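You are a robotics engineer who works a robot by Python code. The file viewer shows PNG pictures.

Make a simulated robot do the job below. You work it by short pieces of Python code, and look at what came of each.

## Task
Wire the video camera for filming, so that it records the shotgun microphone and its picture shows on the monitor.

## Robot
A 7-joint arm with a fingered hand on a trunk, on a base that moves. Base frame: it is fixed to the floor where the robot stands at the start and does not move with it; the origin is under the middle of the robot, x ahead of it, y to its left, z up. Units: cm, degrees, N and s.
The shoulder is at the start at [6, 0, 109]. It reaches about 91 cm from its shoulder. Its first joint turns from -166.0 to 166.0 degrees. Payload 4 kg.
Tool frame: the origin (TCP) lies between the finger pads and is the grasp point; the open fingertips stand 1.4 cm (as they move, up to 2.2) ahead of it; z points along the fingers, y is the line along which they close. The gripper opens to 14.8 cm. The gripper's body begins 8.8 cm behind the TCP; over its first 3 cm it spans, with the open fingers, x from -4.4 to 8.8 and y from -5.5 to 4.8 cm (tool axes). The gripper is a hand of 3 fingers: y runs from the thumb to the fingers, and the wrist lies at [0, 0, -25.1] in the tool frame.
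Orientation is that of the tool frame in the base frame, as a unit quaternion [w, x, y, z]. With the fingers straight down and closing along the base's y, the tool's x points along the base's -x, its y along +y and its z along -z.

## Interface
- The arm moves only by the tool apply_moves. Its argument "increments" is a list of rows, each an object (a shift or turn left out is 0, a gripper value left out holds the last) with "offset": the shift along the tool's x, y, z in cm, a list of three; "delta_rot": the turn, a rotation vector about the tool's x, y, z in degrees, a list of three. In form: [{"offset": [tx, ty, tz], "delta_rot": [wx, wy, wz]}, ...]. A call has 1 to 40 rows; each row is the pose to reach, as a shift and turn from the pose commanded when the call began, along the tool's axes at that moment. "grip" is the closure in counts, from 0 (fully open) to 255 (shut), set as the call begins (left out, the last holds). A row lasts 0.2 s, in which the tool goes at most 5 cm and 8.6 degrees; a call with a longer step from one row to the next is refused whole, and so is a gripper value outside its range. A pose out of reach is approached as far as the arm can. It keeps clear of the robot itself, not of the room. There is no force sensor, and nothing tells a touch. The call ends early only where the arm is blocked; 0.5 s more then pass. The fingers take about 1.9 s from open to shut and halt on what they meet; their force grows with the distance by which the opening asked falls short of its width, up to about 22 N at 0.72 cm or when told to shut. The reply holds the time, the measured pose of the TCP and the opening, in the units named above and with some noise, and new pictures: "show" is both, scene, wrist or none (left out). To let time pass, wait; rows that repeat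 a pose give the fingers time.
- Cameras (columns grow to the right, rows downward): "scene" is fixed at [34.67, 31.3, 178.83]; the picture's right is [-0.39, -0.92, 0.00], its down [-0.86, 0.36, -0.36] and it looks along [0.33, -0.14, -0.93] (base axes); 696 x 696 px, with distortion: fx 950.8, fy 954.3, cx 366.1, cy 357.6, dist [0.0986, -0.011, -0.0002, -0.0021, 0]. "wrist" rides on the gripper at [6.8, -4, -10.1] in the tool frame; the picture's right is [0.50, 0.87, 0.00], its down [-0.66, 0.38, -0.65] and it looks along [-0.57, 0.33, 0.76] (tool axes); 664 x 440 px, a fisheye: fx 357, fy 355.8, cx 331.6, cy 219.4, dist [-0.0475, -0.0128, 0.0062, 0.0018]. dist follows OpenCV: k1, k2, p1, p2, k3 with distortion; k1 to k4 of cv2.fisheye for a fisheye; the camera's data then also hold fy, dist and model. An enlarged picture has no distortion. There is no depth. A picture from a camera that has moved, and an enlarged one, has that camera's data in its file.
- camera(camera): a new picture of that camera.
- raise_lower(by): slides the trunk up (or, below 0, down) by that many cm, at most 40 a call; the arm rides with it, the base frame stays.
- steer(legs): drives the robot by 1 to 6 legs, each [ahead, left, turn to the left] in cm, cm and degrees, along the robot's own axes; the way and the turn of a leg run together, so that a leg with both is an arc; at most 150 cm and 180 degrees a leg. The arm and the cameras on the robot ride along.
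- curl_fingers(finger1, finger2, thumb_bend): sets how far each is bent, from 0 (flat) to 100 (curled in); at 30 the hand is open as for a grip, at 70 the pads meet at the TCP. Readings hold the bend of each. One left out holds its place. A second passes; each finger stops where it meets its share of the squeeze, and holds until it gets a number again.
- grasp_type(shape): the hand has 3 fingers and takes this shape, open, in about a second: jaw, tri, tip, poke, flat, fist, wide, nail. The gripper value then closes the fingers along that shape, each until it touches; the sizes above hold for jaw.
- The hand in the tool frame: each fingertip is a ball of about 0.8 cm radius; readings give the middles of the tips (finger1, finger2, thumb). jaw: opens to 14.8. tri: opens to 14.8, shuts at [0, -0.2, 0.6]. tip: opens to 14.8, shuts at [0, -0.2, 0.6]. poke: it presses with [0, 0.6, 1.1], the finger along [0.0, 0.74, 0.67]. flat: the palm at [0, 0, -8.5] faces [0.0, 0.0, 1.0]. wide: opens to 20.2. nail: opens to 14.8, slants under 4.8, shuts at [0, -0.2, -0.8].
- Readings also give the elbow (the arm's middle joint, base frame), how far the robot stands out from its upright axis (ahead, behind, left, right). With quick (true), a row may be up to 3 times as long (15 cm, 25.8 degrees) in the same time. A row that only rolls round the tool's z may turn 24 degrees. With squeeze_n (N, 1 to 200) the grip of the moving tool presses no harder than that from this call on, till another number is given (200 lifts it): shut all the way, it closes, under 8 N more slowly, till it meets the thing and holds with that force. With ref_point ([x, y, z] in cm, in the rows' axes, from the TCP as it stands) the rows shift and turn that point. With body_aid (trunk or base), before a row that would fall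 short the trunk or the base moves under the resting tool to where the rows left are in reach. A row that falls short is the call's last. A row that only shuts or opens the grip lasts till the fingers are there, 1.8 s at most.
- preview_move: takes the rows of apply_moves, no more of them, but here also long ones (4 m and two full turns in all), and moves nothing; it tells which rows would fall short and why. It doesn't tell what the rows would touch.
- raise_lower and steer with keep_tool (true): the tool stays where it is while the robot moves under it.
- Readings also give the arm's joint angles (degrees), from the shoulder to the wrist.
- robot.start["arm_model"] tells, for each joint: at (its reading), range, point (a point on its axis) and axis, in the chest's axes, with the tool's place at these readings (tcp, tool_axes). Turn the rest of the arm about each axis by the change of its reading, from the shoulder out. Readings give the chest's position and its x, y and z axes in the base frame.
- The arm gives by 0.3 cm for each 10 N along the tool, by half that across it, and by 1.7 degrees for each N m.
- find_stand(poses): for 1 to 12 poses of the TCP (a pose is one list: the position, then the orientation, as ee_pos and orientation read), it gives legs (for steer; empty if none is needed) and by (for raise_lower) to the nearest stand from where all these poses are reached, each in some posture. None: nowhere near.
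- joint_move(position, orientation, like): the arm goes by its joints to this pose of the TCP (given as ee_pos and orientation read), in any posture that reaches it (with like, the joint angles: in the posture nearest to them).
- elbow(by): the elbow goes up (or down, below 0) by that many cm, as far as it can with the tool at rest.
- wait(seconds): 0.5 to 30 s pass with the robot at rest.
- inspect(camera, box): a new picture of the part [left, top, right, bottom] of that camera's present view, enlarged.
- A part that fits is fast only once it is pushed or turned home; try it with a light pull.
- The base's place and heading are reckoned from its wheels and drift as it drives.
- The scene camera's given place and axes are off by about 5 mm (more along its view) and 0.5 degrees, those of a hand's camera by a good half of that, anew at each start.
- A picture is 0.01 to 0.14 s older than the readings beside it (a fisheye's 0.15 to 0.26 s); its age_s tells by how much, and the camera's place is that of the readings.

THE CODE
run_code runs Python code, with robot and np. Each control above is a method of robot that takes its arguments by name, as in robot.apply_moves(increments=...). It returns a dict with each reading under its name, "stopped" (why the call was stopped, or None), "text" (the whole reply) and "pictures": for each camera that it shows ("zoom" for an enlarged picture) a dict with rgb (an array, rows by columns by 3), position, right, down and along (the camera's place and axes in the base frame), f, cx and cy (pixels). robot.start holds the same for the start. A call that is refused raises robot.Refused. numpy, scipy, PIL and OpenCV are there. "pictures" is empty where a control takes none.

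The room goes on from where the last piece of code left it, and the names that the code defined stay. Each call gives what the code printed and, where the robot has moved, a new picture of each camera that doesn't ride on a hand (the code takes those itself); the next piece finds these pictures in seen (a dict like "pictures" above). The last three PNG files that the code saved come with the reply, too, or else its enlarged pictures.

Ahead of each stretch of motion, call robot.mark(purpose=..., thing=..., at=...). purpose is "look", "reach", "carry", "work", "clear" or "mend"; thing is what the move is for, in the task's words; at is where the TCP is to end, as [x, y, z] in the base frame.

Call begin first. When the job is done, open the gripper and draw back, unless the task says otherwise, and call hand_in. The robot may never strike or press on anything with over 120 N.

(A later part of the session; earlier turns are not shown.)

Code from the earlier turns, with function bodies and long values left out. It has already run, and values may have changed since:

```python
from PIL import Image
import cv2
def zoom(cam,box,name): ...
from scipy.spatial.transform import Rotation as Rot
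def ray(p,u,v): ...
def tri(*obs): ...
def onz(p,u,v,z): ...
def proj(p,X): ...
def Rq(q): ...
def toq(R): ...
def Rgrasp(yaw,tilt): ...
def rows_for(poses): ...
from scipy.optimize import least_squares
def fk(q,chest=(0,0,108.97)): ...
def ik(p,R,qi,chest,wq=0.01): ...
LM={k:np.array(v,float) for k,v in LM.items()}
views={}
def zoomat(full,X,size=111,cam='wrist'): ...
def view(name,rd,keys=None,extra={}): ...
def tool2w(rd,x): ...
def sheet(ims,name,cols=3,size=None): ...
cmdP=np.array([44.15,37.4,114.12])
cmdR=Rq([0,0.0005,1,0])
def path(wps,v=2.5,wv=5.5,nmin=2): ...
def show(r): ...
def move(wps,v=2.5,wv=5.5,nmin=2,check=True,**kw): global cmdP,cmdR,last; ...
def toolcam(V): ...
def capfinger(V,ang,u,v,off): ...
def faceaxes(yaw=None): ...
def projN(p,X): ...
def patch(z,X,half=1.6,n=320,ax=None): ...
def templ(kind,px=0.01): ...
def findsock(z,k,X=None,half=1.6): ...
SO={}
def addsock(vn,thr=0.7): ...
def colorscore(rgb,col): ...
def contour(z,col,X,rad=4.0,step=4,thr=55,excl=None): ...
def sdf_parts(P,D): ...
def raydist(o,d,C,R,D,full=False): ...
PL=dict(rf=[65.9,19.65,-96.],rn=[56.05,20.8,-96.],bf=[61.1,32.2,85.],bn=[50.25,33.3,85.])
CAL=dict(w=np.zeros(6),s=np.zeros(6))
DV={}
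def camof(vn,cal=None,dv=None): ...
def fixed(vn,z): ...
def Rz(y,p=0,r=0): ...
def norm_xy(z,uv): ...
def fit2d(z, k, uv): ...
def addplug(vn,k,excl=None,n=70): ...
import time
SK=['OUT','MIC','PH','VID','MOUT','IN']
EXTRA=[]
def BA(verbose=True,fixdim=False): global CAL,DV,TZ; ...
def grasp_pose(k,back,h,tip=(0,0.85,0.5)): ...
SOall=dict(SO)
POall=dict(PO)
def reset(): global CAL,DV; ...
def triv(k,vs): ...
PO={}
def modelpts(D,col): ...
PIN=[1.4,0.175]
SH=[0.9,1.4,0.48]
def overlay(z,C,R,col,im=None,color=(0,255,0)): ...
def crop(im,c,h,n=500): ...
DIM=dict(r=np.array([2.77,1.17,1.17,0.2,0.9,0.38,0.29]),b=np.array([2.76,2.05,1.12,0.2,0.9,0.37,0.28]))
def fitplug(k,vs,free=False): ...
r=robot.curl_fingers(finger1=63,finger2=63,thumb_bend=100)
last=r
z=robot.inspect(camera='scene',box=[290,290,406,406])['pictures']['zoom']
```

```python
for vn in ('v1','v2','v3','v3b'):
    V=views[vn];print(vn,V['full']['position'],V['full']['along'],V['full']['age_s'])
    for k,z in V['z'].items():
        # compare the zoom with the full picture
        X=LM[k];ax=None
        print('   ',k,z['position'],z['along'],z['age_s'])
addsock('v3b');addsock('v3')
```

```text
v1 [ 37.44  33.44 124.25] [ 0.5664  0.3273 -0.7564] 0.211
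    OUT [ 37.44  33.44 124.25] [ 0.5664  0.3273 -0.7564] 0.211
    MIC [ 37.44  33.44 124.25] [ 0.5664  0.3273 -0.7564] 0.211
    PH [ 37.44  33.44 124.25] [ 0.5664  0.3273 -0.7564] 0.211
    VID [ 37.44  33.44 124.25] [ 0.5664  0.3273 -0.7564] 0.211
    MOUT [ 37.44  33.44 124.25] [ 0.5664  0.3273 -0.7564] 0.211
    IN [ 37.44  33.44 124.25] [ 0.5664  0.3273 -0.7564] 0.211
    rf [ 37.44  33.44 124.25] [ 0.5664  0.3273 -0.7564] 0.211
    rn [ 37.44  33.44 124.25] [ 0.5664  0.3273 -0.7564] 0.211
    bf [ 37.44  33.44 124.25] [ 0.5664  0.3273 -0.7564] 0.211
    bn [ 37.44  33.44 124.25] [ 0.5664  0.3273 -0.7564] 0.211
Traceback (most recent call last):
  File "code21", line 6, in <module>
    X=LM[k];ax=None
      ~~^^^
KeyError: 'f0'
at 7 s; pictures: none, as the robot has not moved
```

```python
for vn in ('v2','v3','v3b'):
    V=views[vn];print(vn,V['full']['position'],V['full']['along'],V['full']['right'],V['full']['age_s'],{tuple(z['position']) for z in V['z'].values()})
SO=dict(SOall)
addsock('v3b');addsock('v3')
time.sleep(0.6)
V=view('v3c',last);print(V['full']['position'],V['full']['along'],V['full']['right'],V['full']['age_s']);addsock('v3c')
```

```text
v2 [ 47.12  29.44 112.91] [ 0.5653 -0.0081 -0.8248] [-0.4584  0.8283 -0.3222] 0.237 {(np.float64(47.12), np.float64(29.44), np.float64(112.91))}
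v3 [59.83 24.46 98.74] [ 0.5375 -0.3096 -0.7843] [-0.4265  0.7027 -0.5695] 0.207 {(np.float64(59.83), np.float64(24.46), np.float64(98.74))}
v3b [59.81 24.52 98.65] [ 0.5371 -0.3085 -0.785 ] [-0.428   0.7022 -0.5689] 0.218 {(np.float64(59.81), np.float64(24.52), np.float64(98.65))}
v3b MIC 0.91 (np.float64(-0.234), np.float64(0.129))
v3b VID 0.77 (np.float64(-0.18), np.float64(0.115))
v3b MOUT 0.23 (np.float64(0.348), np.float64(-0.671))
v3b IN 0.9 (np.float64(-0.024), np.float64(0.08))
v3 MIC 0.94 (np.float64(0.048), np.float64(-0.087))
v3 VID 0.69 (np.float64(0.042), np.float64(-0.115))
v3 MOUT 0.86 (np.float64(0.016), np.float64(-0.169))
v3 IN 0.22 (np.float64(-0.389), np.float64(-0.145))
[59.81 24.52 98.65] [ 0.5371 -0.3085 -0.785 ] [-0.428   0.7022 -0.5689] 0.218
v3c MIC 0.91 (np.float64(-0.234), np.float64(0.129))
v3c VID 0.77 (np.float64(-0.18), np.float64(0.115))
v3c MOUT 0.23 (np.float64(0.348), np.float64(-0.673))
v3c IN 0.9 (np.float64(-0.024), np.float64(0.08))
at 7 s; pictures: w.png
```

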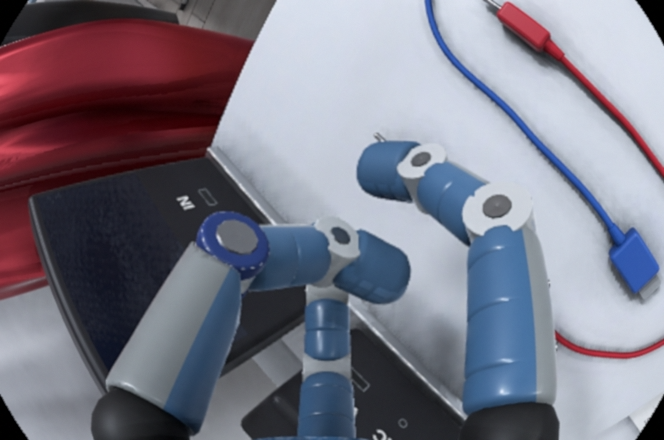

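```python
UNSET={'v1','v2','v3'}
SO={k:v for k,v in SO.items() if k[0] not in('v3c',)}
PO={k:v for k,v in POall.items() if k[0]!='v3'}
LM['rn']=np.array([56.23,20.93,80.85]);LM['bf']=np.array([61.7,32.57,80.85]);TZ=80.27
PL=dict(rf=[66.15,19.85,-96.1],rn=[56.23,20.93,-96.3],bf=[61.7,32.57,83.8],bn=[50.72,33.73,83.7])
def BA(verbose=True,fixdim=False,nit=8):
    global TZ,CAL,DV
    vs=sorted({v for v,_ in list(SO)+list(PO)}-{'sc'});pk=sorted({k for _,k in PO})
    blocks=[('w',CAL['w']),('s',CAL['s']),('TZ',[TZ]),('Dr',DIM['r']),('Db',DIM['b'])]+[('v'+v,DV.get(v,np.zeros(6))) for v in vs]+[('L'+k,LM[k]) for k in SK]+[('P'+k,PL[k]) for k in pk]
    idx={};x0=[]
    for n_,b in blocks: idx[n_]=slice(len(x0),len(x0)+len(b));x0+=list(b)
    x0=np.array(x0,float);D0={c:DIM[c].copy() for c in DIM};terms=[]
    def cam(x,v): return camof(v,dict(w=x[idx['w']],s=x[idx['s']]),{} if v=='sc' else {v:x[idx['v'+v]]})
    def cdep(v): return ['s'] if v=='sc' else ['w','v'+v]
    for (v,k),xy in SO.items():
        def f(x,v=v,k=k,xy=xy):
            o,R=cam(x,v);c=R.T@(x[idx['L'+k]]-o);return (c[:2]-xy*c[2])/(0.008+0.0001*c[2])
        terms.append((f,cdep(v)+['L'+k]))
    for (v,k),xy in PO.items():
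        def f(x,v=v,k=k,xy=xy):
            o,R=cam(x,v);d=xy@R.T;d/=np.linalg.norm(d,axis=1)[:,None];p=x[idx['P'+k]];D=x[idx['D'+k[0]]]
            e=raydist(o,d,np.array([p[0],p[1],x[idx['TZ']][0]+D[2]/2]),Rz(p[2]),D);m=e.mean();e=e-m
            return np.r_[np.sign(e)*np.sqrt(2*0.04**2*(np.sqrt(1+(e/0.04)**2)-1))/0.13,m/0.03]
        terms.append((f,cdep(v)+['P'+k,'D'+k[0],'TZ']))
    terms.append((lambda x:x[idx['w']]/np.array([.2,.2,.2,.3,.3,.3]),['w']))
    terms.append((lambda x:x[idx['s']]/np.array([.5,.5,1,.5,.5,.5]),['s']))
    for v in vs: terms.append((lambda x,v=v:x[idx['v'+v]]/(np.array([.3,.3,.06,.1,.1,.3]) if v=='v0' else np.array([.05,.05,.05,.08,.08,.08])*(5 if v in UNSET else 1)),['v'+v]))
    for c in 'rb': terms.append((lambda x,c=c:(x[idx['D'+c]]-D0[c])/(np.array([1,1,1,.05,.001,.3,.3]) if not fixdim else 1e-3),['D'+c]))
    terms.append((lambda x:np.array([x[idx['LMIC']][2]-x[idx['LPH']][2],x[idx['LMIC']][2]-x[idx['LVID']][2],x[idx['LIN']][2]-x[idx['LMOUT']][2]])/0.015,['LMIC','LPH','LVID','LIN','LMOUT']))
    for g,dep in EXTRA: terms.append((lambda x,g=g:g(x,idx),dep))
    x=x0.copy()
    for it in range(nit):
        rs=[];Js=[]
        for f,dep in terms:
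            r_=f(x);J=np.zeros((len(r_),len(x)))
            for b in dep:
                for i in range(idx[b].start,idx[b].stop):
                    xx=x.copy();xx[i]+=1e-4;J[:,i]=(f(xx)-r_)/1e-4
            rs.append(r_);Js.append(J)
        r_=np.concatenate(rs);J=np.vstack(Js);Hs=J.T@J+1e-3*np.eye(len(x));dx=-np.linalg.solve(Hs,J.T@r_);x+=dx
        if abs(dx).max()<1e-2: break
    sd=np.sqrt(np.diag(np.linalg.inv(Hs)))
    CAL=dict(w=x[idx['w']],s=x[idx['s']]);TZ=x[idx['TZ']][0]
    for c in 'rb': DIM[c]=x[idx['D'+c]]
    for v in vs: DV[v]=x[idx['v'+v]]
    for k in SK: LM[k]=x[idx['L'+k]]
    for k in pk: PL[k]=x[idx['P'+k]];LM[k]=np.array([PL[k][0],PL[k][1],TZ+DIM[k[0]][2]/2])
    print('it',it,'chi2',round(r_@r_,1),'n',len(r_))
    if verbose:
        for n_ in idx: print(n_,x[idx[n_]].round(2),'+-',sd[idx[n_]].round(2))
def addplug(vn,k,excl=None,n=60,thr=35):
    z=fixed(vn,views[vn]['z'][k]);uv=contour(z,k[0],LM[k],3.2,2,thr=thr if k[0]=='r' else 50,excl=excl);ok=fit2d(z,k,uv);uv=uv[ok]
    uv=uv[np.linspace(0,len(uv)-1,min(n,len(uv))).astype(int)];PO[(vn,k)]=norm_xy(z,uv)
    im=z['rgb'].copy()
    for u,v in uv: cv2.circle(im,(int(u),int(v)),2,(0,255,0),-1)
    return crop(im,uv.mean(0),np.ptp(uv,axis=0).max()*0.7,400)
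sheet([addplug('v3b',k) for k in('rn','bf')],'a.png',2)
BA()
```

```text
it 3 chi2 27.3 n 1294
w [-0.05 -0.06  0.09  0.27  0.18  0.01] +- [0.18 0.18 0.18 0.15 0.18 0.19]
s [-0.02  0.15 -0.15 -0.13 -0.3   0.03] +- [0.33 0.4  0.39 0.23 0.2  0.19]
TZ [80.38] +- [0.23]
Dr [2.74 1.17 1.09 0.21 0.9  0.39 0.29] +- [0.04 0.04 0.08 0.04 0.   0.03 0.03]
Db [2.72 2.01 1.14 0.23 0.9  0.36 0.26] +- [0.03 0.04 0.08 0.04 0.   0.03 0.03]
vv0 [-0.04 -0.16 -0.01  0.01  0.02  0.03] +- [0.16 0.15 0.06 0.08 0.09 0.14]
vv1 [ 0.04  0.25 -0.05 -0.22  0.15 -0.03] +- [0.15 0.15 0.13 0.14 0.17 0.14]
vv2 [0.04 0.13 0.   0.14 0.12 0.04] +- [0.12 0.1  0.09 0.14 0.19 0.12]
vv3 [-0.22 -0.04  0.02  0.47  0.08  0.32] +- [0.1  0.11 0.11 0.19 0.34 0.22]
vv3b [ 0.01 -0.01  0.01 -0.02 -0.   -0.01] +- [0.05 0.05 0.05 0.07 0.08 0.07]
LOUT [76.82 29.08 91.98] +- [0.23 0.19 0.21]
LMIC [76.25 29.49 85.1 ] +- [0.23 0.2  0.22]
LPH [76.46 32.98 85.11] +- [0.24 0.21 0.22]
LVID [75.98 25.53 85.11] +- [0.23 0.19 0.22]
LMOUT [75.4  15.97 84.48] +- [0.23 0.17 0.22]
LIN [75.01 10.01 84.48] +- [0.23 0.17 0.22]
Pbf [61.39 32.52 83.82] +- [0.22 0.21 0.64]
Pbn [50.5  33.68 83.76] +- [0.21 0.22 0.59]
Prf [ 65.89  19.84 -96.07] +- [0.22 0.18 0.67]
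Prn [ 55.99  20.95 -96.26] +- [0.21 0.18 0.55]
at 7 s; pictures: a.png
```

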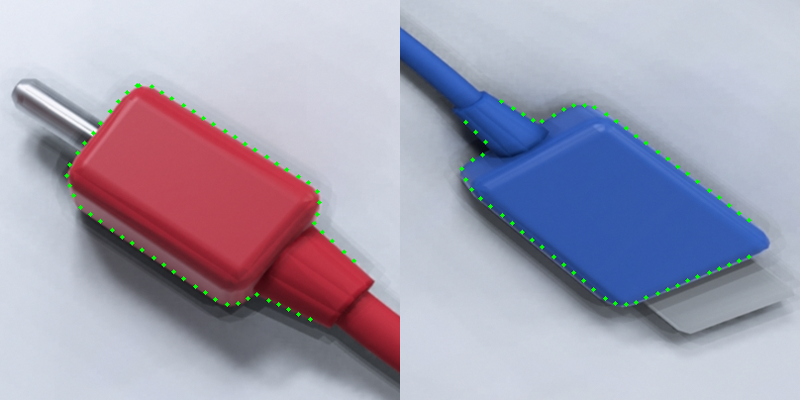

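```python
print([capfinger(views['v3b'],*a) for a in [(-90,236,235,1.3),(-90,341,235,1.05),(30,497,206,1.2),(30,422,159,1.05)]])
P,R=grasp_pose('rf',0.3,0.85+0.6,tip=(0,1.0,0.62));print(P)
r=move([(P,R)],v=1.8)
r=robot.wait(seconds=0.5);last=r;show(r)
V=view('v4',r)
z=fixed('v4',V['z']['rf']);Image.fromarray(overlay(z,LM['rf'],Rz(PL['rf'][2]),'r')).save('a.png')
z=robot.inspect(camera='scene',box=[300,335,416,451])['pictures']['zoom'];Image.fromarray(z['rgb']).save('b.png')
```

```text
[(np.float64(3.05), np.float64(-4.54)), (np.float64(0.13), np.float64(-2.75)), (np.float64(5.0), np.float64(-4.57)), (np.float64(3.78), np.float64(-1.5))]
[65.88588661 19.79224626 82.95511617]
{'time': 8.7, 'ee_pos': [65.68, 19.83, 82.75], 'orientation': [-0.018, 0.05, 0.935, -0.351], 'gripper_width': 3.74, 'bend': [63.0, 63.0, 100.0], 'fingertips': [[1.83, 0.99, 0.62], [-1.76, 1.03, 0.62], [0.02, 2.82, -3.96]], 'joint angles': [-29.8, 67.6, -1.3, 59.7, -31.8, 80.7, -41.6], 'stopped': None, 'chest position': [8.73, 6.91, 109.02]}
err pos [-0.21  0.04 -0.21] rot(world) [-0.16 -0.07 -0.02]
{'time': 9.2, 'ee_pos': [65.67, 19.83, 82.77], 'orientation': [-0.019, 0.05, 0.935, -0.35], 'gripper_width': 3.66, 'bend': [63.0, 63.0, 100.0], 'fingertips': [[1.83, 0.99, 0.62], [-1.76, 1.03, 0.62], [-0.01, 2.88, -3.92]], 'joint angles': [-29.8, 67.5, -1.3, 59.8, -31.8, 80.6, -41.6], 'stopped': None, 'chest position': [8.73, 6.9, 109.02]}
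err pos [-0.22  0.04 -0.19] rot(world) [-0.04  0.04 -0.07]
at 9 s; pictures: scene, w.png, a.png, b.png
```

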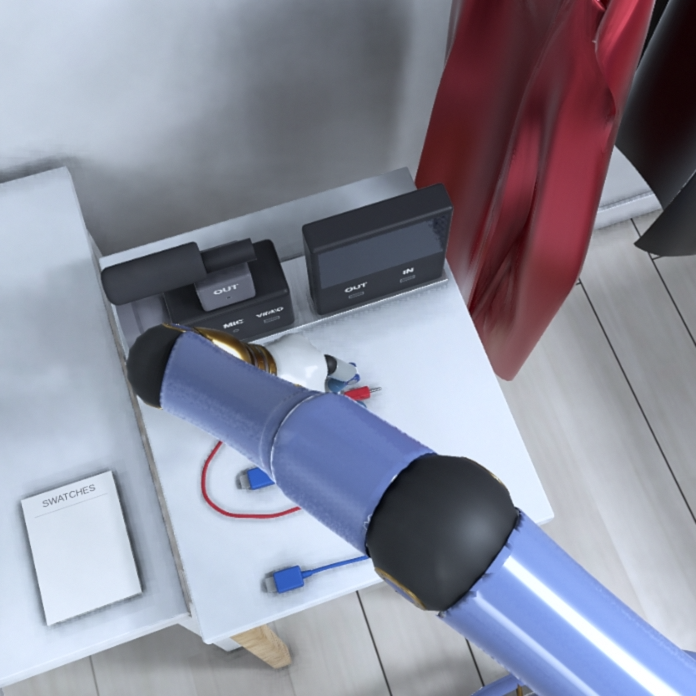

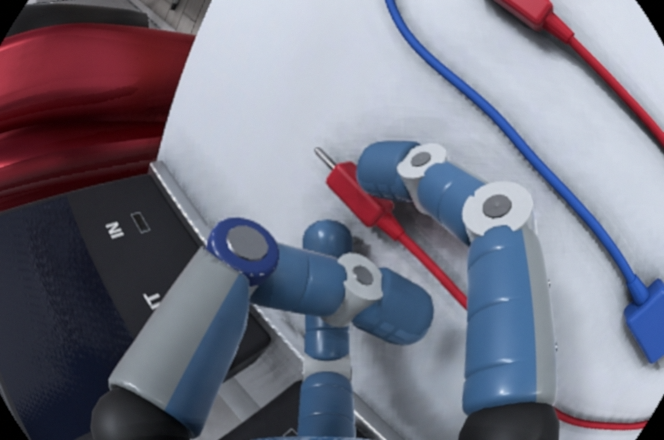

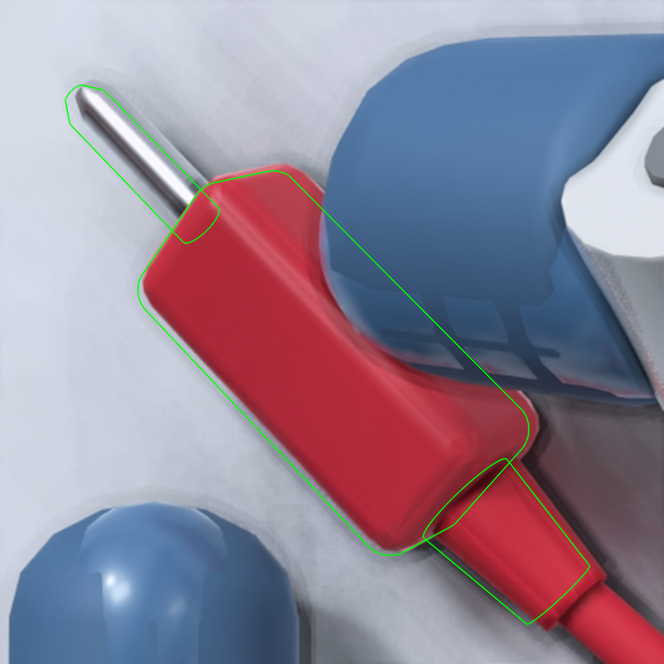

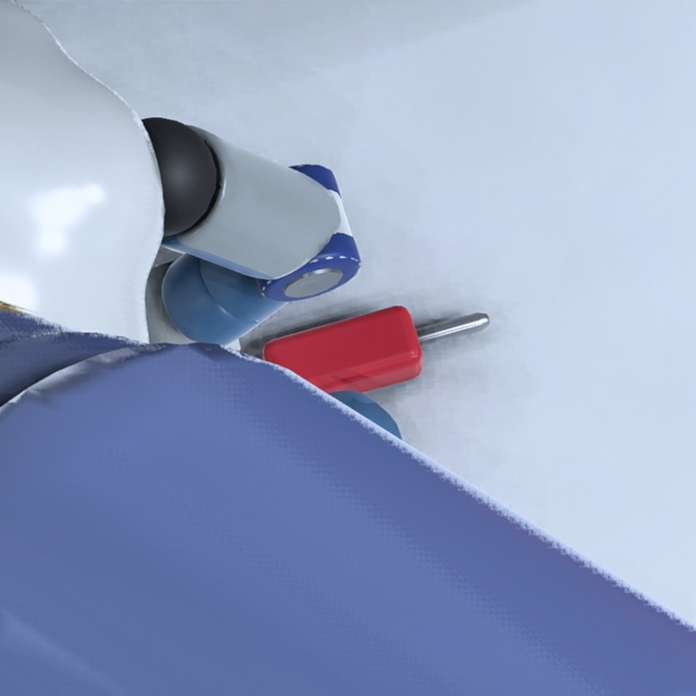

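```python
addsock('v4')
sheet([addplug('v4',k) for k in('rf',)],'a.png',1)
BA()
def tipsw(r): return np.array([tool2w(r,t) for t in r['fingertips']])
print(tipsw(last).round(2),tipsw(last)[:2].mean(0).round(2))
```

```text
v4 MOUT 0.05 (np.float64(-0.112), np.float64(0.304))
v4 IN 0.88 (np.float64(-0.123), np.float64(-0.108))
it 1 chi2 28.8 n 1363
w [-0.05 -0.06  0.09  0.28  0.2   0.  ] +- [0.18 0.18 0.18 0.15 0.17 0.19]
s [-0.03  0.14 -0.18 -0.15 -0.3   0.04] +- [0.32 0.4  0.38 0.23 0.19 0.19]
TZ [80.35] +- [0.22]
Dr [2.75 1.17 1.1  0.22 0.9  0.39 0.29] +- [0.04 0.04 0.07 0.04 0.   0.03 0.03]
Db [2.73 2.01 1.15 0.24 0.9  0.36 0.26] +- [0.03 0.04 0.08 0.04 0.   0.03 0.03]
vv0 [-0.06 -0.16 -0.01  0.02  0.02  0.01] +- [0.16 0.15 0.06 0.08 0.09 0.13]
vv1 [ 0.03  0.25 -0.05 -0.21  0.15 -0.05] +- [0.15 0.15 0.13 0.14 0.17 0.14]
vv2 [ 0.02  0.13 -0.    0.14  0.12  0.03] +- [0.11 0.1  0.09 0.14 0.19 0.11]
vv3 [-0.24 -0.04  0.01  0.47  0.1   0.31] +- [0.09 0.11 0.11 0.19 0.34 0.22]
vv3b [-0.01 -0.01 -0.   -0.02  0.01 -0.01] +- [0.04 0.04 0.04 0.07 0.07 0.07]
vv4 [ 0.02 -0.    0.01 -0.   -0.01  0.01] +- [0.04 0.04 0.04 0.08 0.08 0.07]
LOUT [76.8  29.09 91.96] +- [0.22 0.19 0.2 ]
LMIC [76.23 29.5  85.08] +- [0.23 0.2  0.21]
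LPH [76.44 32.99 85.08] +- [0.23 0.21 0.21]
LVID [75.96 25.53 85.08] +- [0.22 0.18 0.21]
LMOUT [75.38 15.98 84.45] +- [0.22 0.16 0.21]
LIN [74.99 10.01 84.45] +- [0.22 0.16 0.21]
Pbf [61.37 32.53 83.8 ] +- [0.21 0.21 0.64]
Pbn [50.47 33.69 83.74] +- [0.21 0.21 0.59]
Prf [ 65.86  19.85 -96.11] +- [0.21 0.18 0.6 ]
Prn [ 55.96  20.96 -96.27] +- [0.2  0.18 0.54]
[[63.89 20.36 81.65]
 [67.46 20.01 81.63]
 [66.19 24.55 83.84]] [65.67 20.19 81.64]
at 9 s; pictures: a.png
```

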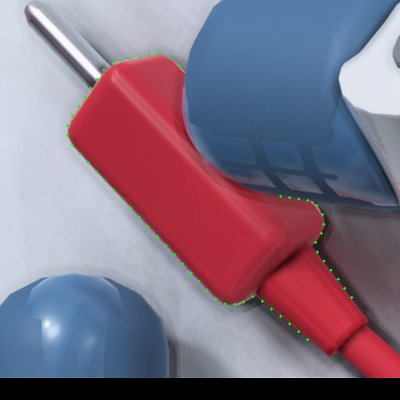

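```python
def nudge(d,R=None,nmin=2,**kw): return move([(cmdP+np.array(d,float),cmdR if R is None else R)],nmin=nmin,**kw)
def settle():
    global last
    r=robot.wait(seconds=0.5);last=r;show(r);return r
r=nudge([0.15,0,-0.6])
print(tipsw(r).round(2))
```

```text
{'time': 10.0, 'ee_pos': [66.04, 19.91, 82.21], 'orientation': [-0.019, 0.05, 0.935, -0.351], 'gripper_width': 3.65, 'bend': [63.0, 63.0, 100.0], 'fingertips': [[1.83, 0.99, 0.62], [-1.76, 1.03, 0.62], [0.01, 2.88, -3.79]], 'joint angles': [-29.7, 68.5, -1.4, 58.9, -31.8, 80.5, -41.7], 'stopped': None, 'chest position': [8.73, 6.9, 109.02]}
err pos [ 0.    0.12 -0.15] rot(world) [-0.15  0.04 -0.06]
[[64.26 20.44 81.09]
 [67.83 20.09 81.06]
 [66.53 24.55 83.17]]
at 10 s; pictures: scene
```

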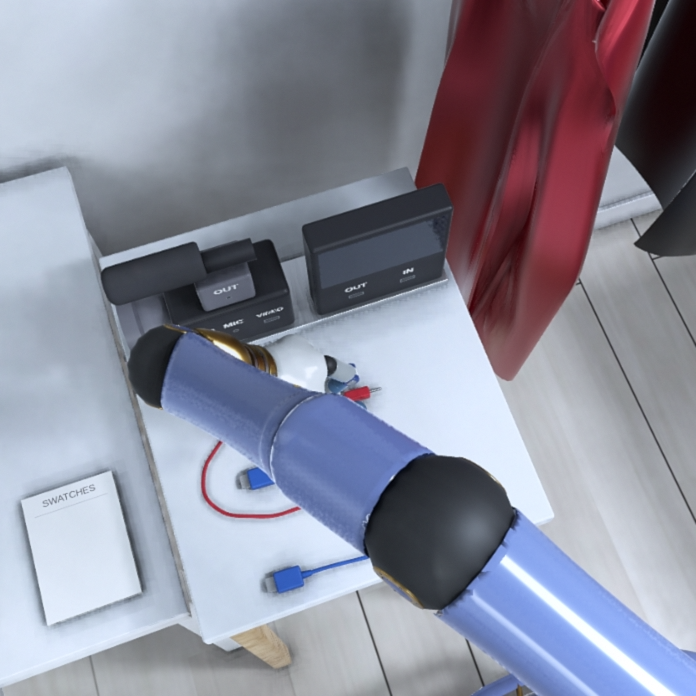

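```python
r=nudge([-0.08,-0.05,-0.25])
r=settle()
print(tipsw(r).round(2))
V=view('v5',r,extra=dict(t=(tool2w(r,[0,1,0.6]),150)))
z=fixed('v5',V['z']['t']);im=overlay(z,LM['rf'],Rz(PL['rf'][2]),'r')
def drawball(im,z,X,rad=0.8):
    o=z['position'];d=(X-o)/np.linalg.norm(X-o);e1=np.cross(d,[0,0,1]);e1/=np.linalg.norm(e1);e2=np.cross(d,e1)
    for a in np.linspace(0,6.283,60):
        uu,vv=projN(z,X+rad*(np.cos(a)*e1+np.sin(a)*e2)); cv2.circle(im,(int(uu),int(vv)),1,(255,255,0),-1)
for X in tipsw(r)[:2]: drawball(im,z,X)
Image.fromarray(im).save('a.png')
z=robot.inspect(camera='scene',box=[300,335,416,451])['pictures']['zoom'];Image.fromarray(z['rgb']).save('b.png')
```

```text
{'time': 10.7, 'ee_pos': [65.8, 19.79, 81.91], 'orientation': [-0.017, 0.05, 0.935, -0.35], 'gripper_width': 3.65, 'bend': [63.0, 63.0, 100.0], 'fingertips': [[1.83, 0.99, 0.62], [-1.76, 1.03, 0.62], [0.01, 2.88, -3.79]], 'joint angles': [-29.7, 68.5, -1.4, 59.3, -31.8, 80.2, -41.4], 'stopped': None, 'chest position': [8.72, 6.9, 109.02]}
err pos [-0.16  0.05 -0.2 ] rot(world) [-0.05 -0.18  0.01]
{'time': 11.2, 'ee_pos': [65.81, 19.8, 81.9], 'orientation': [-0.018, 0.05, 0.935, -0.35], 'gripper_width': 3.66, 'bend': [63.0, 63.0, 100.0], 'fingertips': [[1.83, 0.99, 0.62], [-1.76, 1.03, 0.62], [0.03, 2.99, -3.83]], 'joint angles': [-29.7, 68.6, -1.4, 59.3, -31.8, 80.2, -41.4], 'stopped': None, 'chest position': [8.72, 6.9, 109.02]}
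err pos [-0.15  0.06 -0.21] rot(world) [-0.05 -0.07 -0.03]
[[64.03 20.33 80.78]
 [67.6  19.98 80.76]
 [66.29 24.55 82.83]]
at 11 s; pictures: scene, w.png, a.png, b.png
```

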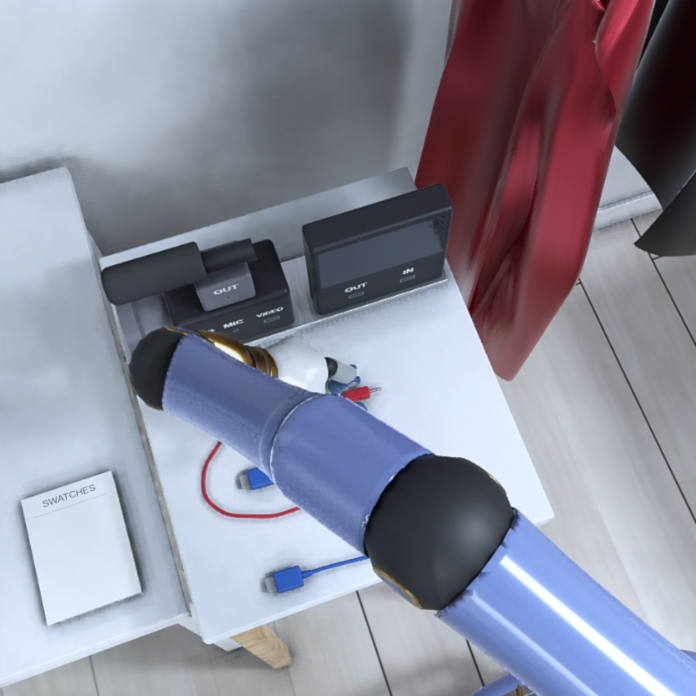

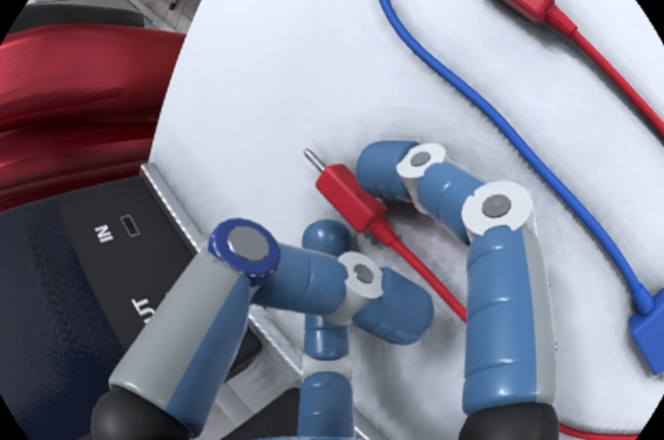

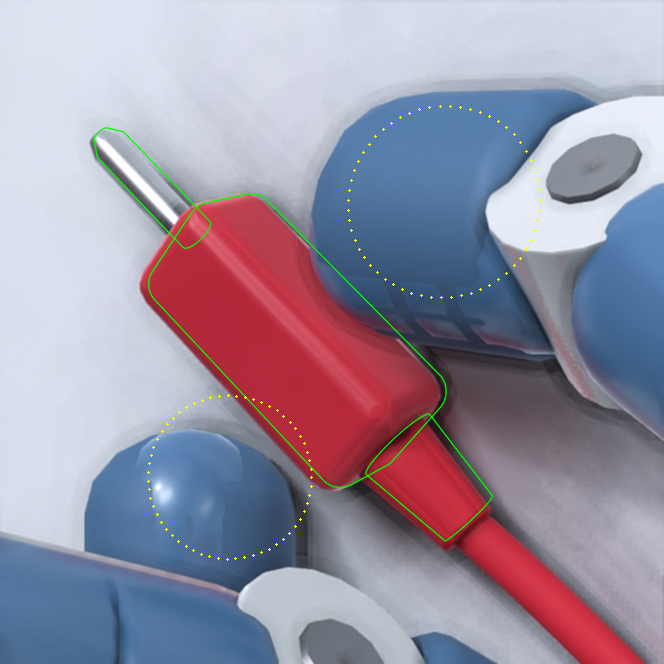

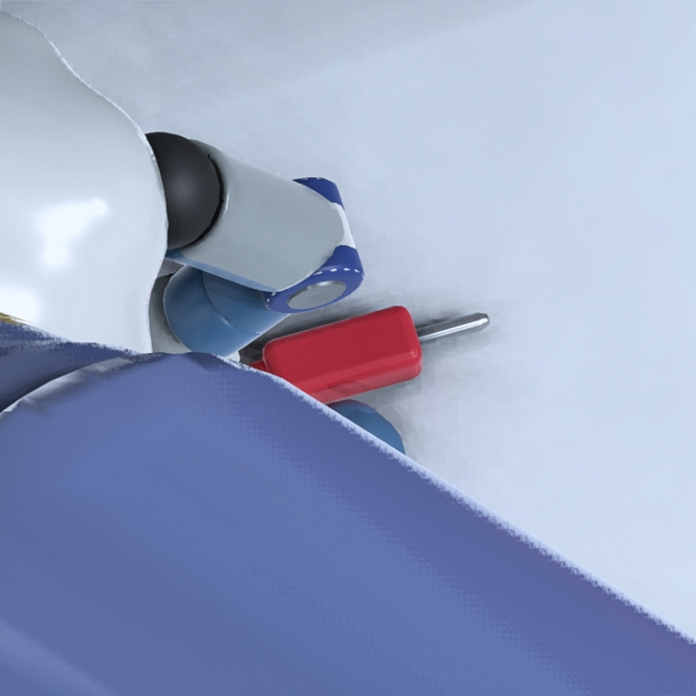

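```python
CAPS={'v0':{(2,'P'):(86,194),(2,'D'):(105,118),(0,'P'):(570,199),(0,'D'):(546,118)},
      'v3':{(2,'P'):(141,201),(2,'D'):(237,171),(0,'P'):(505,204),(0,'D'):(430,156)},
      'v5':{(2,'P'):(246,242),(2,'D'):(364,275),(0,'P'):(497,206),(0,'D'):(422,159)}}
ims=[]
for vn in CAPS:
    for k,(u,v) in CAPS[vn].items():
        im=crop(views[vn]['full']['rgb'],(u,v),30,480).copy();cv2.drawMarker(im,(244,244),(255,0,0),cv2.MARKER_CROSS,20,1);ims.append(im)
sheet(ims,'a.png',4)
z2f=robot.inspect(camera='wrist',box=[272,310,383,421])['pictures']['zoom'];Image.fromarray(z2f['rgb']).save('b.png')
```

```text
at 11 s; pictures: a.png, b.png
```

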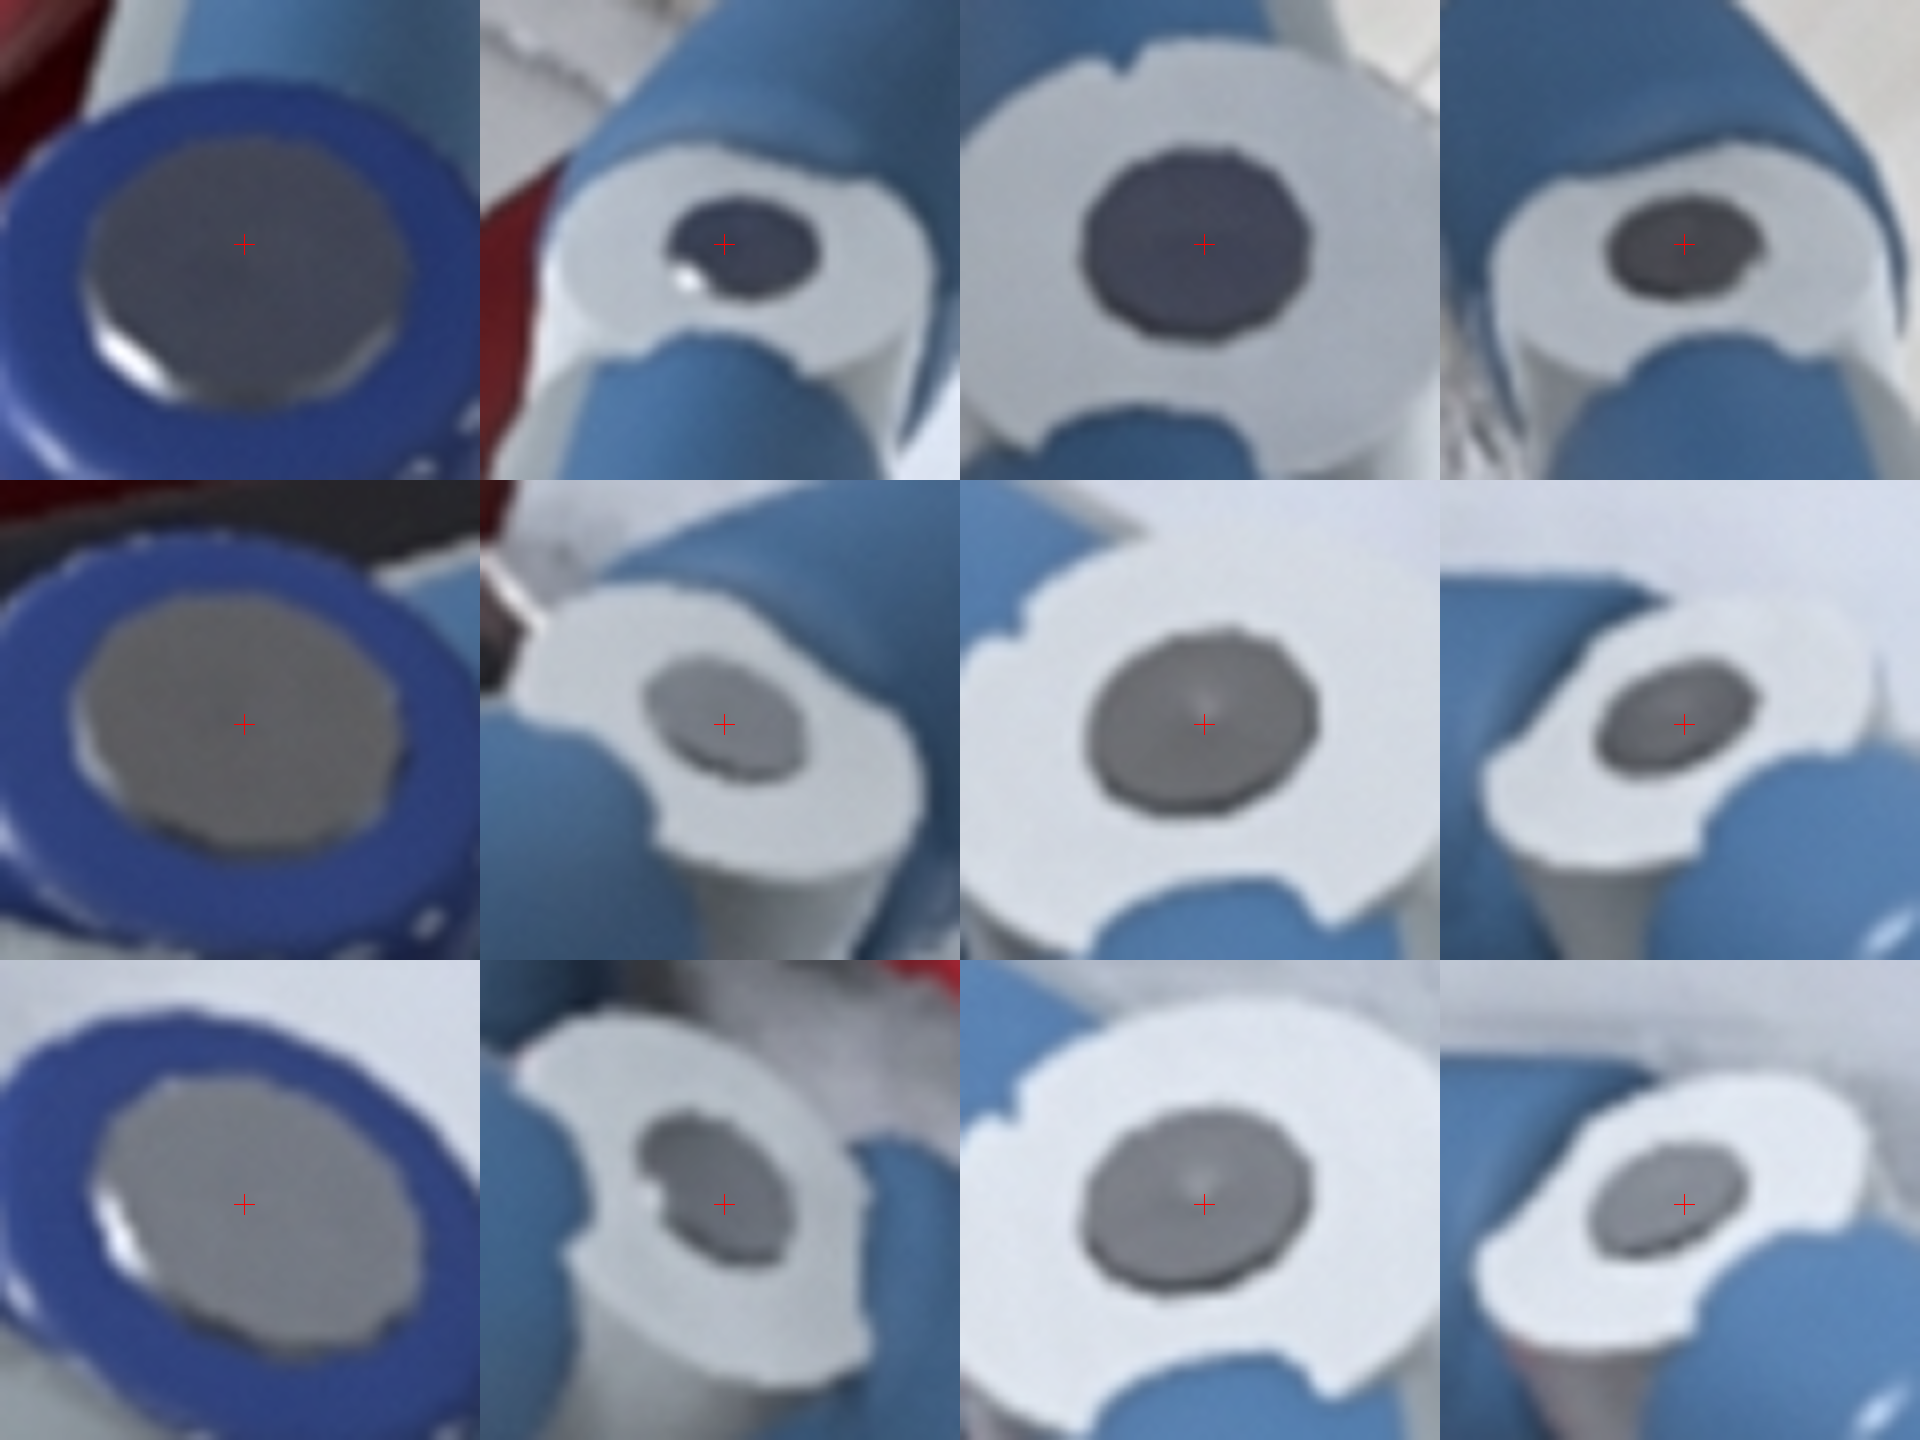

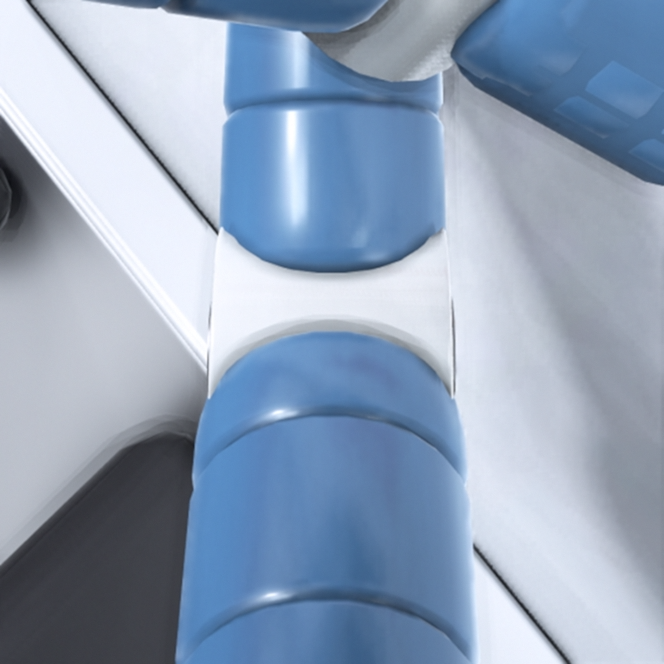

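```python
adj={'v0':{(2,'P'):(.25,3.75),(2,'D'):(2.4,.6),(0,'P'):(-1,.25),(0,'D'):(.1,.5)},
     'v3':{(2,'P'):(-.6,.6),(2,'D'):(0,-.5),(0,'P'):(-.1,-.1),(0,'D'):(-.9,-.75)},
     'v5':{(2,'P'):(1.9,1.6),(2,'D'):(-1,-1.9),(0,'P'):(-1,-.4),(0,'D'):(-1.9,-.4)}}
def camray(p,u,v):
    o,d=ray(p,u,v);c=np.array([d@p['right'],d@p['down'],d@p['along']]);return c/np.linalg.norm(c)
FO=[]
for vn in CAPS:
    for (fi,j),(u,v) in CAPS[vn].items():
        FO.append((vn,fi,j,{0:-1,2:1}[fi],camray(views[vn]['full'],u+adj[vn][(fi,j)][0],v+adj[vn][(fi,j)][1])))
FO+=[('v5',1,'P',+1,camray(z2f,208,350)),('v5',1,'P',-1,camray(z2f,454,347))]
zf1=views['v1']['z']['f1'];FO+=[('v0',1,'D',+1,camray(zf1,214,550)),('v0',1,'D',-1,camray(zf1,412,550))]
# nominal mount in tool axes, averaged over views
Ms=[];Os=[]
for vn in('v0','v3b','v4','v5','v3'):
    c=toolcam(views[vn]);Ms.append(np.c_[c['right'],c['down'],c['along']]);Os.append(c['position'])
U,_,Vt=np.linalg.svd(np.mean(Ms,0));MR=U@Vt;MO=np.mean(Os,0);print(np.round(Os,2),MO,MR.round(4))
ANG={0:30,1:150,2:-90};cfg=[(vn,fi) for vn in CAPS for fi in range(3)]
def fing_res(w_,y):
    o=MO+MR@w_[:3];R=MR@Rot.from_rotvec(w_[3:],degrees=True).as_matrix()
    r0,z0,L1,L2,L3,dP,dPt,dD=y[:8];J={c:y[8+2*i:10+2*i] for i,c in enumerate(cfg)};out=[];pos={}
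    for c in cfg:
        a,b=np.radians(J[c]);Pp=np.array([r0,z0])+L1*np.array([np.sin(a),np.cos(a)]);Dp=Pp+L2*np.array([np.sin(b),np.cos(b)]);pos[c]=dict(P=Pp,D=Dp)
        t=np.array(views[c[0]]['rd']['fingertips'][c[1]]);an=np.radians(ANG[c[1]]);tp=np.array([t[0]*np.cos(an)+t[1]*np.sin(an),t[2]])
        out.append((np.linalg.norm(tp-Dp)-L3)/(0.12 if c==('v5',2) else 0.05))
    for vn in CAPS:
        out+=list((J[(vn,0)]-J[(vn,1)])/0.7)
        if vn!='v5': out+=list((J[(vn,0)]-J[(vn,2)])/0.7)
    for vn,fi,j,sg,d in FO:
        an=np.radians(ANG[fi]);e=np.array([np.cos(an),np.sin(an),0]);n=np.array([-np.sin(an),np.cos(an),0]);p=pos[(vn,fi)][j]
        X=p[0]*e+[0,0,p[1]]+sg*n*(dD if j=='D' else dPt if fi==2 else dP);c=R.T@(X-o)
        out+=list(np.cross(c,d)/(0.02 if fi!=1 else 0.03))
    out+=[(r0-3.7)/0.5,(z0+9.5)/1]
    return np.array(out)
y0=np.r_[3.7,-9.4,4.9,3.3,2.8,1.2,1.3,1.05,[33,22]*3,[17,-20]*3,[16,-22]*2,[-10,-65]]
s=least_squares(lambda x:np.r_[fing_res(x[:6],x[6:]),x[:6]/np.array([.3,.3,.3,.35,.35,.35])],np.r_[np.zeros(6),y0])
print(2*s.cost,len(s.fun));print(s.x.round(2));print(np.sqrt(np.diag(np.linalg.inv(s.jac.T@s.jac))).round(2)[:14]);print(s.fun.round(1))
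```

```text
[[  6.74  -3.9  -10.15]
 [  6.92  -3.93 -10.13]
 [  6.67  -3.93 -10.22]
 [  6.65  -4.1  -10.29]
 [  6.9   -4.02 -10.18]] [  6.77611948  -3.97528917 -10.19489016] [[ 0.4996 -0.6548 -0.5671]
 [ 0.8662  0.3786  0.326 ]
 [ 0.0012 -0.6541  0.7564]]
199.68143898388257 75
[ 3.100e-01 -2.200e-01  2.800e-01  9.000e-02 -2.700e-01 -1.000e-02
  3.720e+00 -9.150e+00  5.170e+00  3.380e+00  2.300e+00  9.400e-01
  1.000e+00  8.400e-01  3.359e+01  2.007e+01  3.389e+01  2.026e+01
  3.291e+01  2.116e+01  1.756e+01 -2.395e+01  1.784e+01 -2.389e+01
  1.707e+01 -3.095e+01  1.429e+01 -2.237e+01  1.398e+01 -2.238e+01
 -1.279e+01 -7.866e+01]
[0.05 0.07 0.16 0.2  0.22 0.1  0.09 0.29 0.26 0.05 0.09 0.02 0.04 0.02]
[-0.3  0.4  0.9  0.1 -0.4 -0.6 -0.   0.1 -0.2 -0.4 -0.3  1.  -1.6 -0.4
 -0.1  0.7 10.   0.5  0.  -0.3  0.8 -0.2  1.2 -0.7  0.7 -0.3  0.9  0.3
 -1.  -0.8  0.5  0.9 -3.1  0.3 -4.6  2.8 -0.9 -0.4 -3.8  0.   4.1  3.2
 -0.6 -0.1  0.1 -0.  -0.1 -0.2  0.   0.4  0.1 -0.2  0.1 -0.  -0.  -0.3
  0.4 -0.2  0.6 -0.2  0.1 -0.2 -0.3  0.1 -0.1  0.   0.   0.   0.4  1.
 -0.7  0.9  0.2 -0.8 -0. ]
at 11 s; pictures: none, as the robot has not moved
```

```python
MO=np.array([6.8,-4,-10.1])*0.5+MO*0.5
def fing_res(w_,y):
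    o=MO+MR@w_[:3];R=MR@Rot.from_rotvec(w_[3:],degrees=True).as_matrix()
    r0,z0,L1,L2,L3,dP,dPt,dD,dDt=y[:9];J={c:y[9+2*i:11+2*i] for i,c in enumerate(cfg)};out=[];pos={}
    for c in cfg:
        a,b=np.radians(J[c]);Pp=np.array([r0,z0])+L1*np.array([np.sin(a),np.cos(a)]);Dp=Pp+L2*np.array([np.sin(b),np.cos(b)]);pos[c]=dict(P=Pp,D=Dp)
        t=np.array(views[c[0]]['rd']['fingertips'][c[1]]);an=np.radians(ANG[c[1]]);tp=np.array([t[0]*np.cos(an)+t[1]*np.sin(an),t[2]])
        out.append((np.linalg.norm(tp-Dp)-L3)/(0.12 if c==('v5',2) else 0.05))
    for vn in CAPS: out+=list((J[(vn,0)]-J[(vn,1)])/0.7)
    for vn,fi,j,sg,d in FO:
        an=np.radians(ANG[fi]);e=np.array([np.cos(an),np.sin(an),0]);n=np.array([-np.sin(an),np.cos(an),0]);p=pos[(vn,fi)][j]
        X=p[0]*e+[0,0,p[1]]+sg*n*((dDt if fi==2 else dD) if j=='D' else dPt if fi==2 else dP);c=R.T@(X-o)
        out+=list(np.cross(c,d)/(0.02 if fi!=1 else 0.03))
    out+=[(r0-3.7)/0.5,(z0+9.5)/1,(dD-dDt)/0.05]
    return np.array(out)
y0=np.r_[3.7,-9.4,4.9,3.3,2.8,1.0,1.1,0.9,0.9,[33,22]*3,[17,-20]*3,[16,-22]*2,[-10,-65]]
s=least_squares(lambda x:np.r_[fing_res(x[:6],x[6:]),x[:6]/np.array([.3,.3,.3,.35,.35,.35])],np.r_[np.zeros(6),y0])
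np.set_printoptions(suppress=True,linewidth=160)
print(2*s.cost,len(s.fun));print(s.x.round(2));Cw=np.linalg.inv(s.jac.T@s.jac);print(np.sqrt(np.diag(Cw)).round(2)[:15]);print(s.fun.round(1))
wf=s.x[:6].copy();Lw=np.linalg.cholesky(np.linalg.inv(Cw[:6,:6]+np.diag([.04,.04,.04,.03,.03,.03])**2)).T
EXTRA=[(lambda x,idx:Lw@(x[idx['w']]-wf),['w'])]
addsock('v5');sheet([addplug('v5','rf')],'a.png',1)
BA()
```

```text
5.187181881904166 72
[  0.27  -0.17   0.13   0.15  -0.05  -0.01   3.8   -9.     5.02   3.4    2.32   0.95   0.99   0.86   0.87  34.82  19.62  35.01  19.72  33.81  21.6   16.89
 -21.    17.21 -20.9   18.27 -34.31  14.37 -22.49  14.24 -22.55 -13.62 -79.13]
[0.06 0.07 0.17 0.22 0.25 0.16 0.1  0.28 0.25 0.06 0.09 0.02 0.05 0.02 0.04]
[-0.7 -0.1  0.5 -0.1 -0.4  0.7 -0.1  0.3 -0.3 -0.3 -0.1 -0.5 -0.1  0.2  0.1 -0.  -0.1 -0.   0.5  0.   0.4 -0.1 -0.1  0.1 -0.2 -0.1  0.1  0.  -0.   0.  -0.3
 -0.3 -0.1 -0.  -0.1  0.   0.  -0.1 -0.  -0.1  0.1 -0.  -0.1 -0.2  0.   0.1  0.  -0.1  0.1 -0.  -0.  -0.4  0.  -0.1  0.4  0.1 -0.1 -0.1  0.4 -0.2 -0.   0.2
 -0.1  0.2  0.5 -0.3  0.9 -0.6  0.4  0.4 -0.1 -0. ]
v5 MOUT 0.16 (np.float64(-0.07), np.float64(-0.217))
v5 IN 0.87 (np.float64(-0.14), np.float64(-0.211))
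it 1 chi2 36.1 n 1438
w [ 0.21 -0.14  0.09  0.27  0.15  0.02] +- [0.05 0.07 0.12 0.12 0.13 0.11]
s [-0.12  0.24 -0.36 -0.21 -0.26  0.05] +- [0.31 0.39 0.3  0.22 0.18 0.13]
TZ [80.16] +- [0.14]
Dr [2.76 1.17 1.11 0.23 0.9  0.39 0.29] +- [0.04 0.04 0.07 0.04 0.   0.02 0.03]
Db [2.74 2.02 1.16 0.25 0.9  0.36 0.26] +- [0.03 0.03 0.08 0.04 0.   0.03 0.03]
vv0 [-0.11 -0.21 -0.01  0.01  0.04  0.03] +- [0.14 0.13 0.06 0.08 0.08 0.12]
vv1 [ 0.02  0.23 -0.06 -0.23  0.18 -0.04] +- [0.14 0.14 0.13 0.13 0.16 0.12]
vv2 [0.02 0.11 0.02 0.14 0.15 0.03] +- [0.11 0.1  0.09 0.14 0.18 0.11]
vv3 [-0.23 -0.05  0.02  0.47  0.08  0.3 ] +- [0.09 0.11 0.1  0.18 0.34 0.22]
vv3b [ 0.01 -0.02  0.01 -0.02  0.   -0.03] +- [0.04 0.04 0.04 0.07 0.07 0.06]
vv4 [ 0.03 -0.01  0.01 -0.   -0.02 -0.  ] +- [0.04 0.04 0.04 0.07 0.07 0.07]
vv5 [-0.03  0.03 -0.01  0.    0.01  0.02] +- [0.04 0.04 0.04 0.07 0.08 0.07]
LOUT [76.72 29.2  91.8 ] +- [0.12 0.08 0.12]
LMIC [76.13 29.61 84.91] +- [0.11 0.08 0.13]
LPH [76.35 33.11 84.91] +- [0.11 0.09 0.13]
LVID [75.86 25.63 84.92] +- [0.11 0.08 0.12]
LMOUT [75.27 16.05 84.28] +- [0.1  0.08 0.12]
LIN [74.88 10.07 84.28] +- [0.11 0.09 0.12]
Pbf [61.23 32.66 83.77] +- [0.09 0.09 0.62]
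Pbn [50.31 33.83 83.71] +- [0.09 0.09 0.58]
Prf [ 65.74  19.94 -96.15] +- [0.09 0.08 0.54]
Prn [ 55.81  21.05 -96.3 ] +- [0.08 0.08 0.52]
at 11 s; pictures: a.png
```

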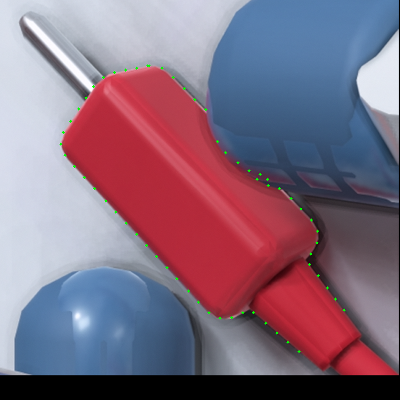

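```python
def mount():
    return MO+MR@CAL['w'][:3], MR@Rot.from_rotvec(CAL['w'][3:],degrees=True).as_matrix()
def toolof(vn):
    o,R=camof(vn);mo,mR=mount();Rt=R@mR.T;return o-Rt@mo,Rt
for vn in('v3b','v4','v5'):
    P,Rt=toolof(vn);print(vn,P.round(2),views[vn]['rd']['ee_pos'],fk(views[vn]['rd']['joint angles'],views[vn]['rd']['chest position'])[0].round(2))
print(cmdP)
def tips_rel(vn,k):
    P,Rt=toolof(vn);T=P+np.array(views[vn]['rd']['fingertips'])@Rt.T
    return (T-np.array([PL[k][0],PL[k][1],TZ]))@Rz(PL[k][2])
print(tips_rel('v5','rf').round(2))
```

```text
v3b [66.18 20.15 88.39] [66.29, 20.13, 88.42] [66.1  20.21 88.42]
v4 [65.84 19.89 82.81] [65.67, 19.83, 82.77] [65.82 19.99 82.94]
v5 [65.89 19.83 82.05] [65.81, 19.8, 81.9] [65.82 19.82 82.06]
[65.95588661 19.74224626 82.10511617]
[[-0.25 -1.67  0.77]
 [-0.28  1.92  0.74]
 [-4.68  0.13  2.82]]
at 11 s; pictures: none, as the robot has not moved
```

```python
r=nudge([-0.12,0,-0.17])
r=robot.curl_fingers(finger1=76,finger2=76);last=r;show(r)
r=settle()
V=view('v6',r,extra=dict(t=(tool2w(r,[0,1,0.6]),150)))
z=fixed('v6',V['z']['t']);im=overlay(z,LM['rf'],Rz(PL['rf'][2]),'r')
P,Rt=toolof('v6');print(P,cmdP)
for X in P+np.array(r['fingertips'][:2])@Rt.T: drawball(im,z,X)
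Image.fromarray(im).save('a.png')
z=robot.inspect(camera='scene',box=[300,335,416,451])['pictures']['zoom'];Image.fromarray(z['rgb']).save('b.png')
print(tips_rel('v6','rf').round(2))
```

```text
{'time': 12.1, 'ee_pos': [65.75, 19.87, 82.05], 'orientation': [-0.017, 0.05, 0.935, -0.35], 'gripper_width': 3.62, 'bend': [64.0, 63.0, 100.0], 'fingertips': [[1.79, 0.96, 0.6], [-1.76, 1.03, 0.62], [0.05, 2.97, -3.78]], 'joint angles': [-29.8, 68.4, -1.4, 59.7, -31.8, 80.0, -41.2], 'stopped': None, 'chest position': [8.71, 6.9, 109.02]}
err pos [-0.09  0.13  0.11] rot(world) [-0.05 -0.18  0.01]
{'time': 13.4, 'ee_pos': [65.69, 19.78, 81.84], 'orientation': [-0.018, 0.05, 0.935, -0.35], 'gripper_width': 3.59, 'bend': [68.0, 68.0, 100.0], 'fingertips': [[1.2, 0.61, 0.4], [-1.22, 0.56, 0.45], [0.01, 2.8, -3.96]], 'joint angles': [-29.8, 68.6, -1.4, 59.6, -31.8, 79.9, -41.2], 'stopped': None, 'chest position': [8.73, 6.9, 109.02]}
err pos [-0.15  0.04 -0.1 ] rot(world) [-0.05 -0.07 -0.03]
{'time': 13.9, 'ee_pos': [65.69, 19.78, 81.84], 'orientation': [-0.018, 0.05, 0.935, -0.35], 'gripper_width': 3.6, 'bend': [68.0, 68.0, 100.0], 'fingertips': [[1.2, 0.61, 0.4], [-1.22, 0.56, 0.45], [0.01, 2.8, -3.96]], 'joint angles': [-29.8, 68.6, -1.4, 59.6, -31.8, 79.9, -41.2], 'stopped': None, 'chest position': [8.73, 6.9, 109.02]}
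err pos [-0.15  0.04 -0.1 ] rot(world) [-0.05 -0.07 -0.03]
[65.77080375 19.85684959 81.69673552] [65.83588661 19.74224626 81.93511617]
[[-0.12 -1.16  0.83]
 [-0.05  1.26  0.83]
 [-4.63  0.03  2.68]]
at 14 s; pictures: scene, w.png, a.png, b.png
```

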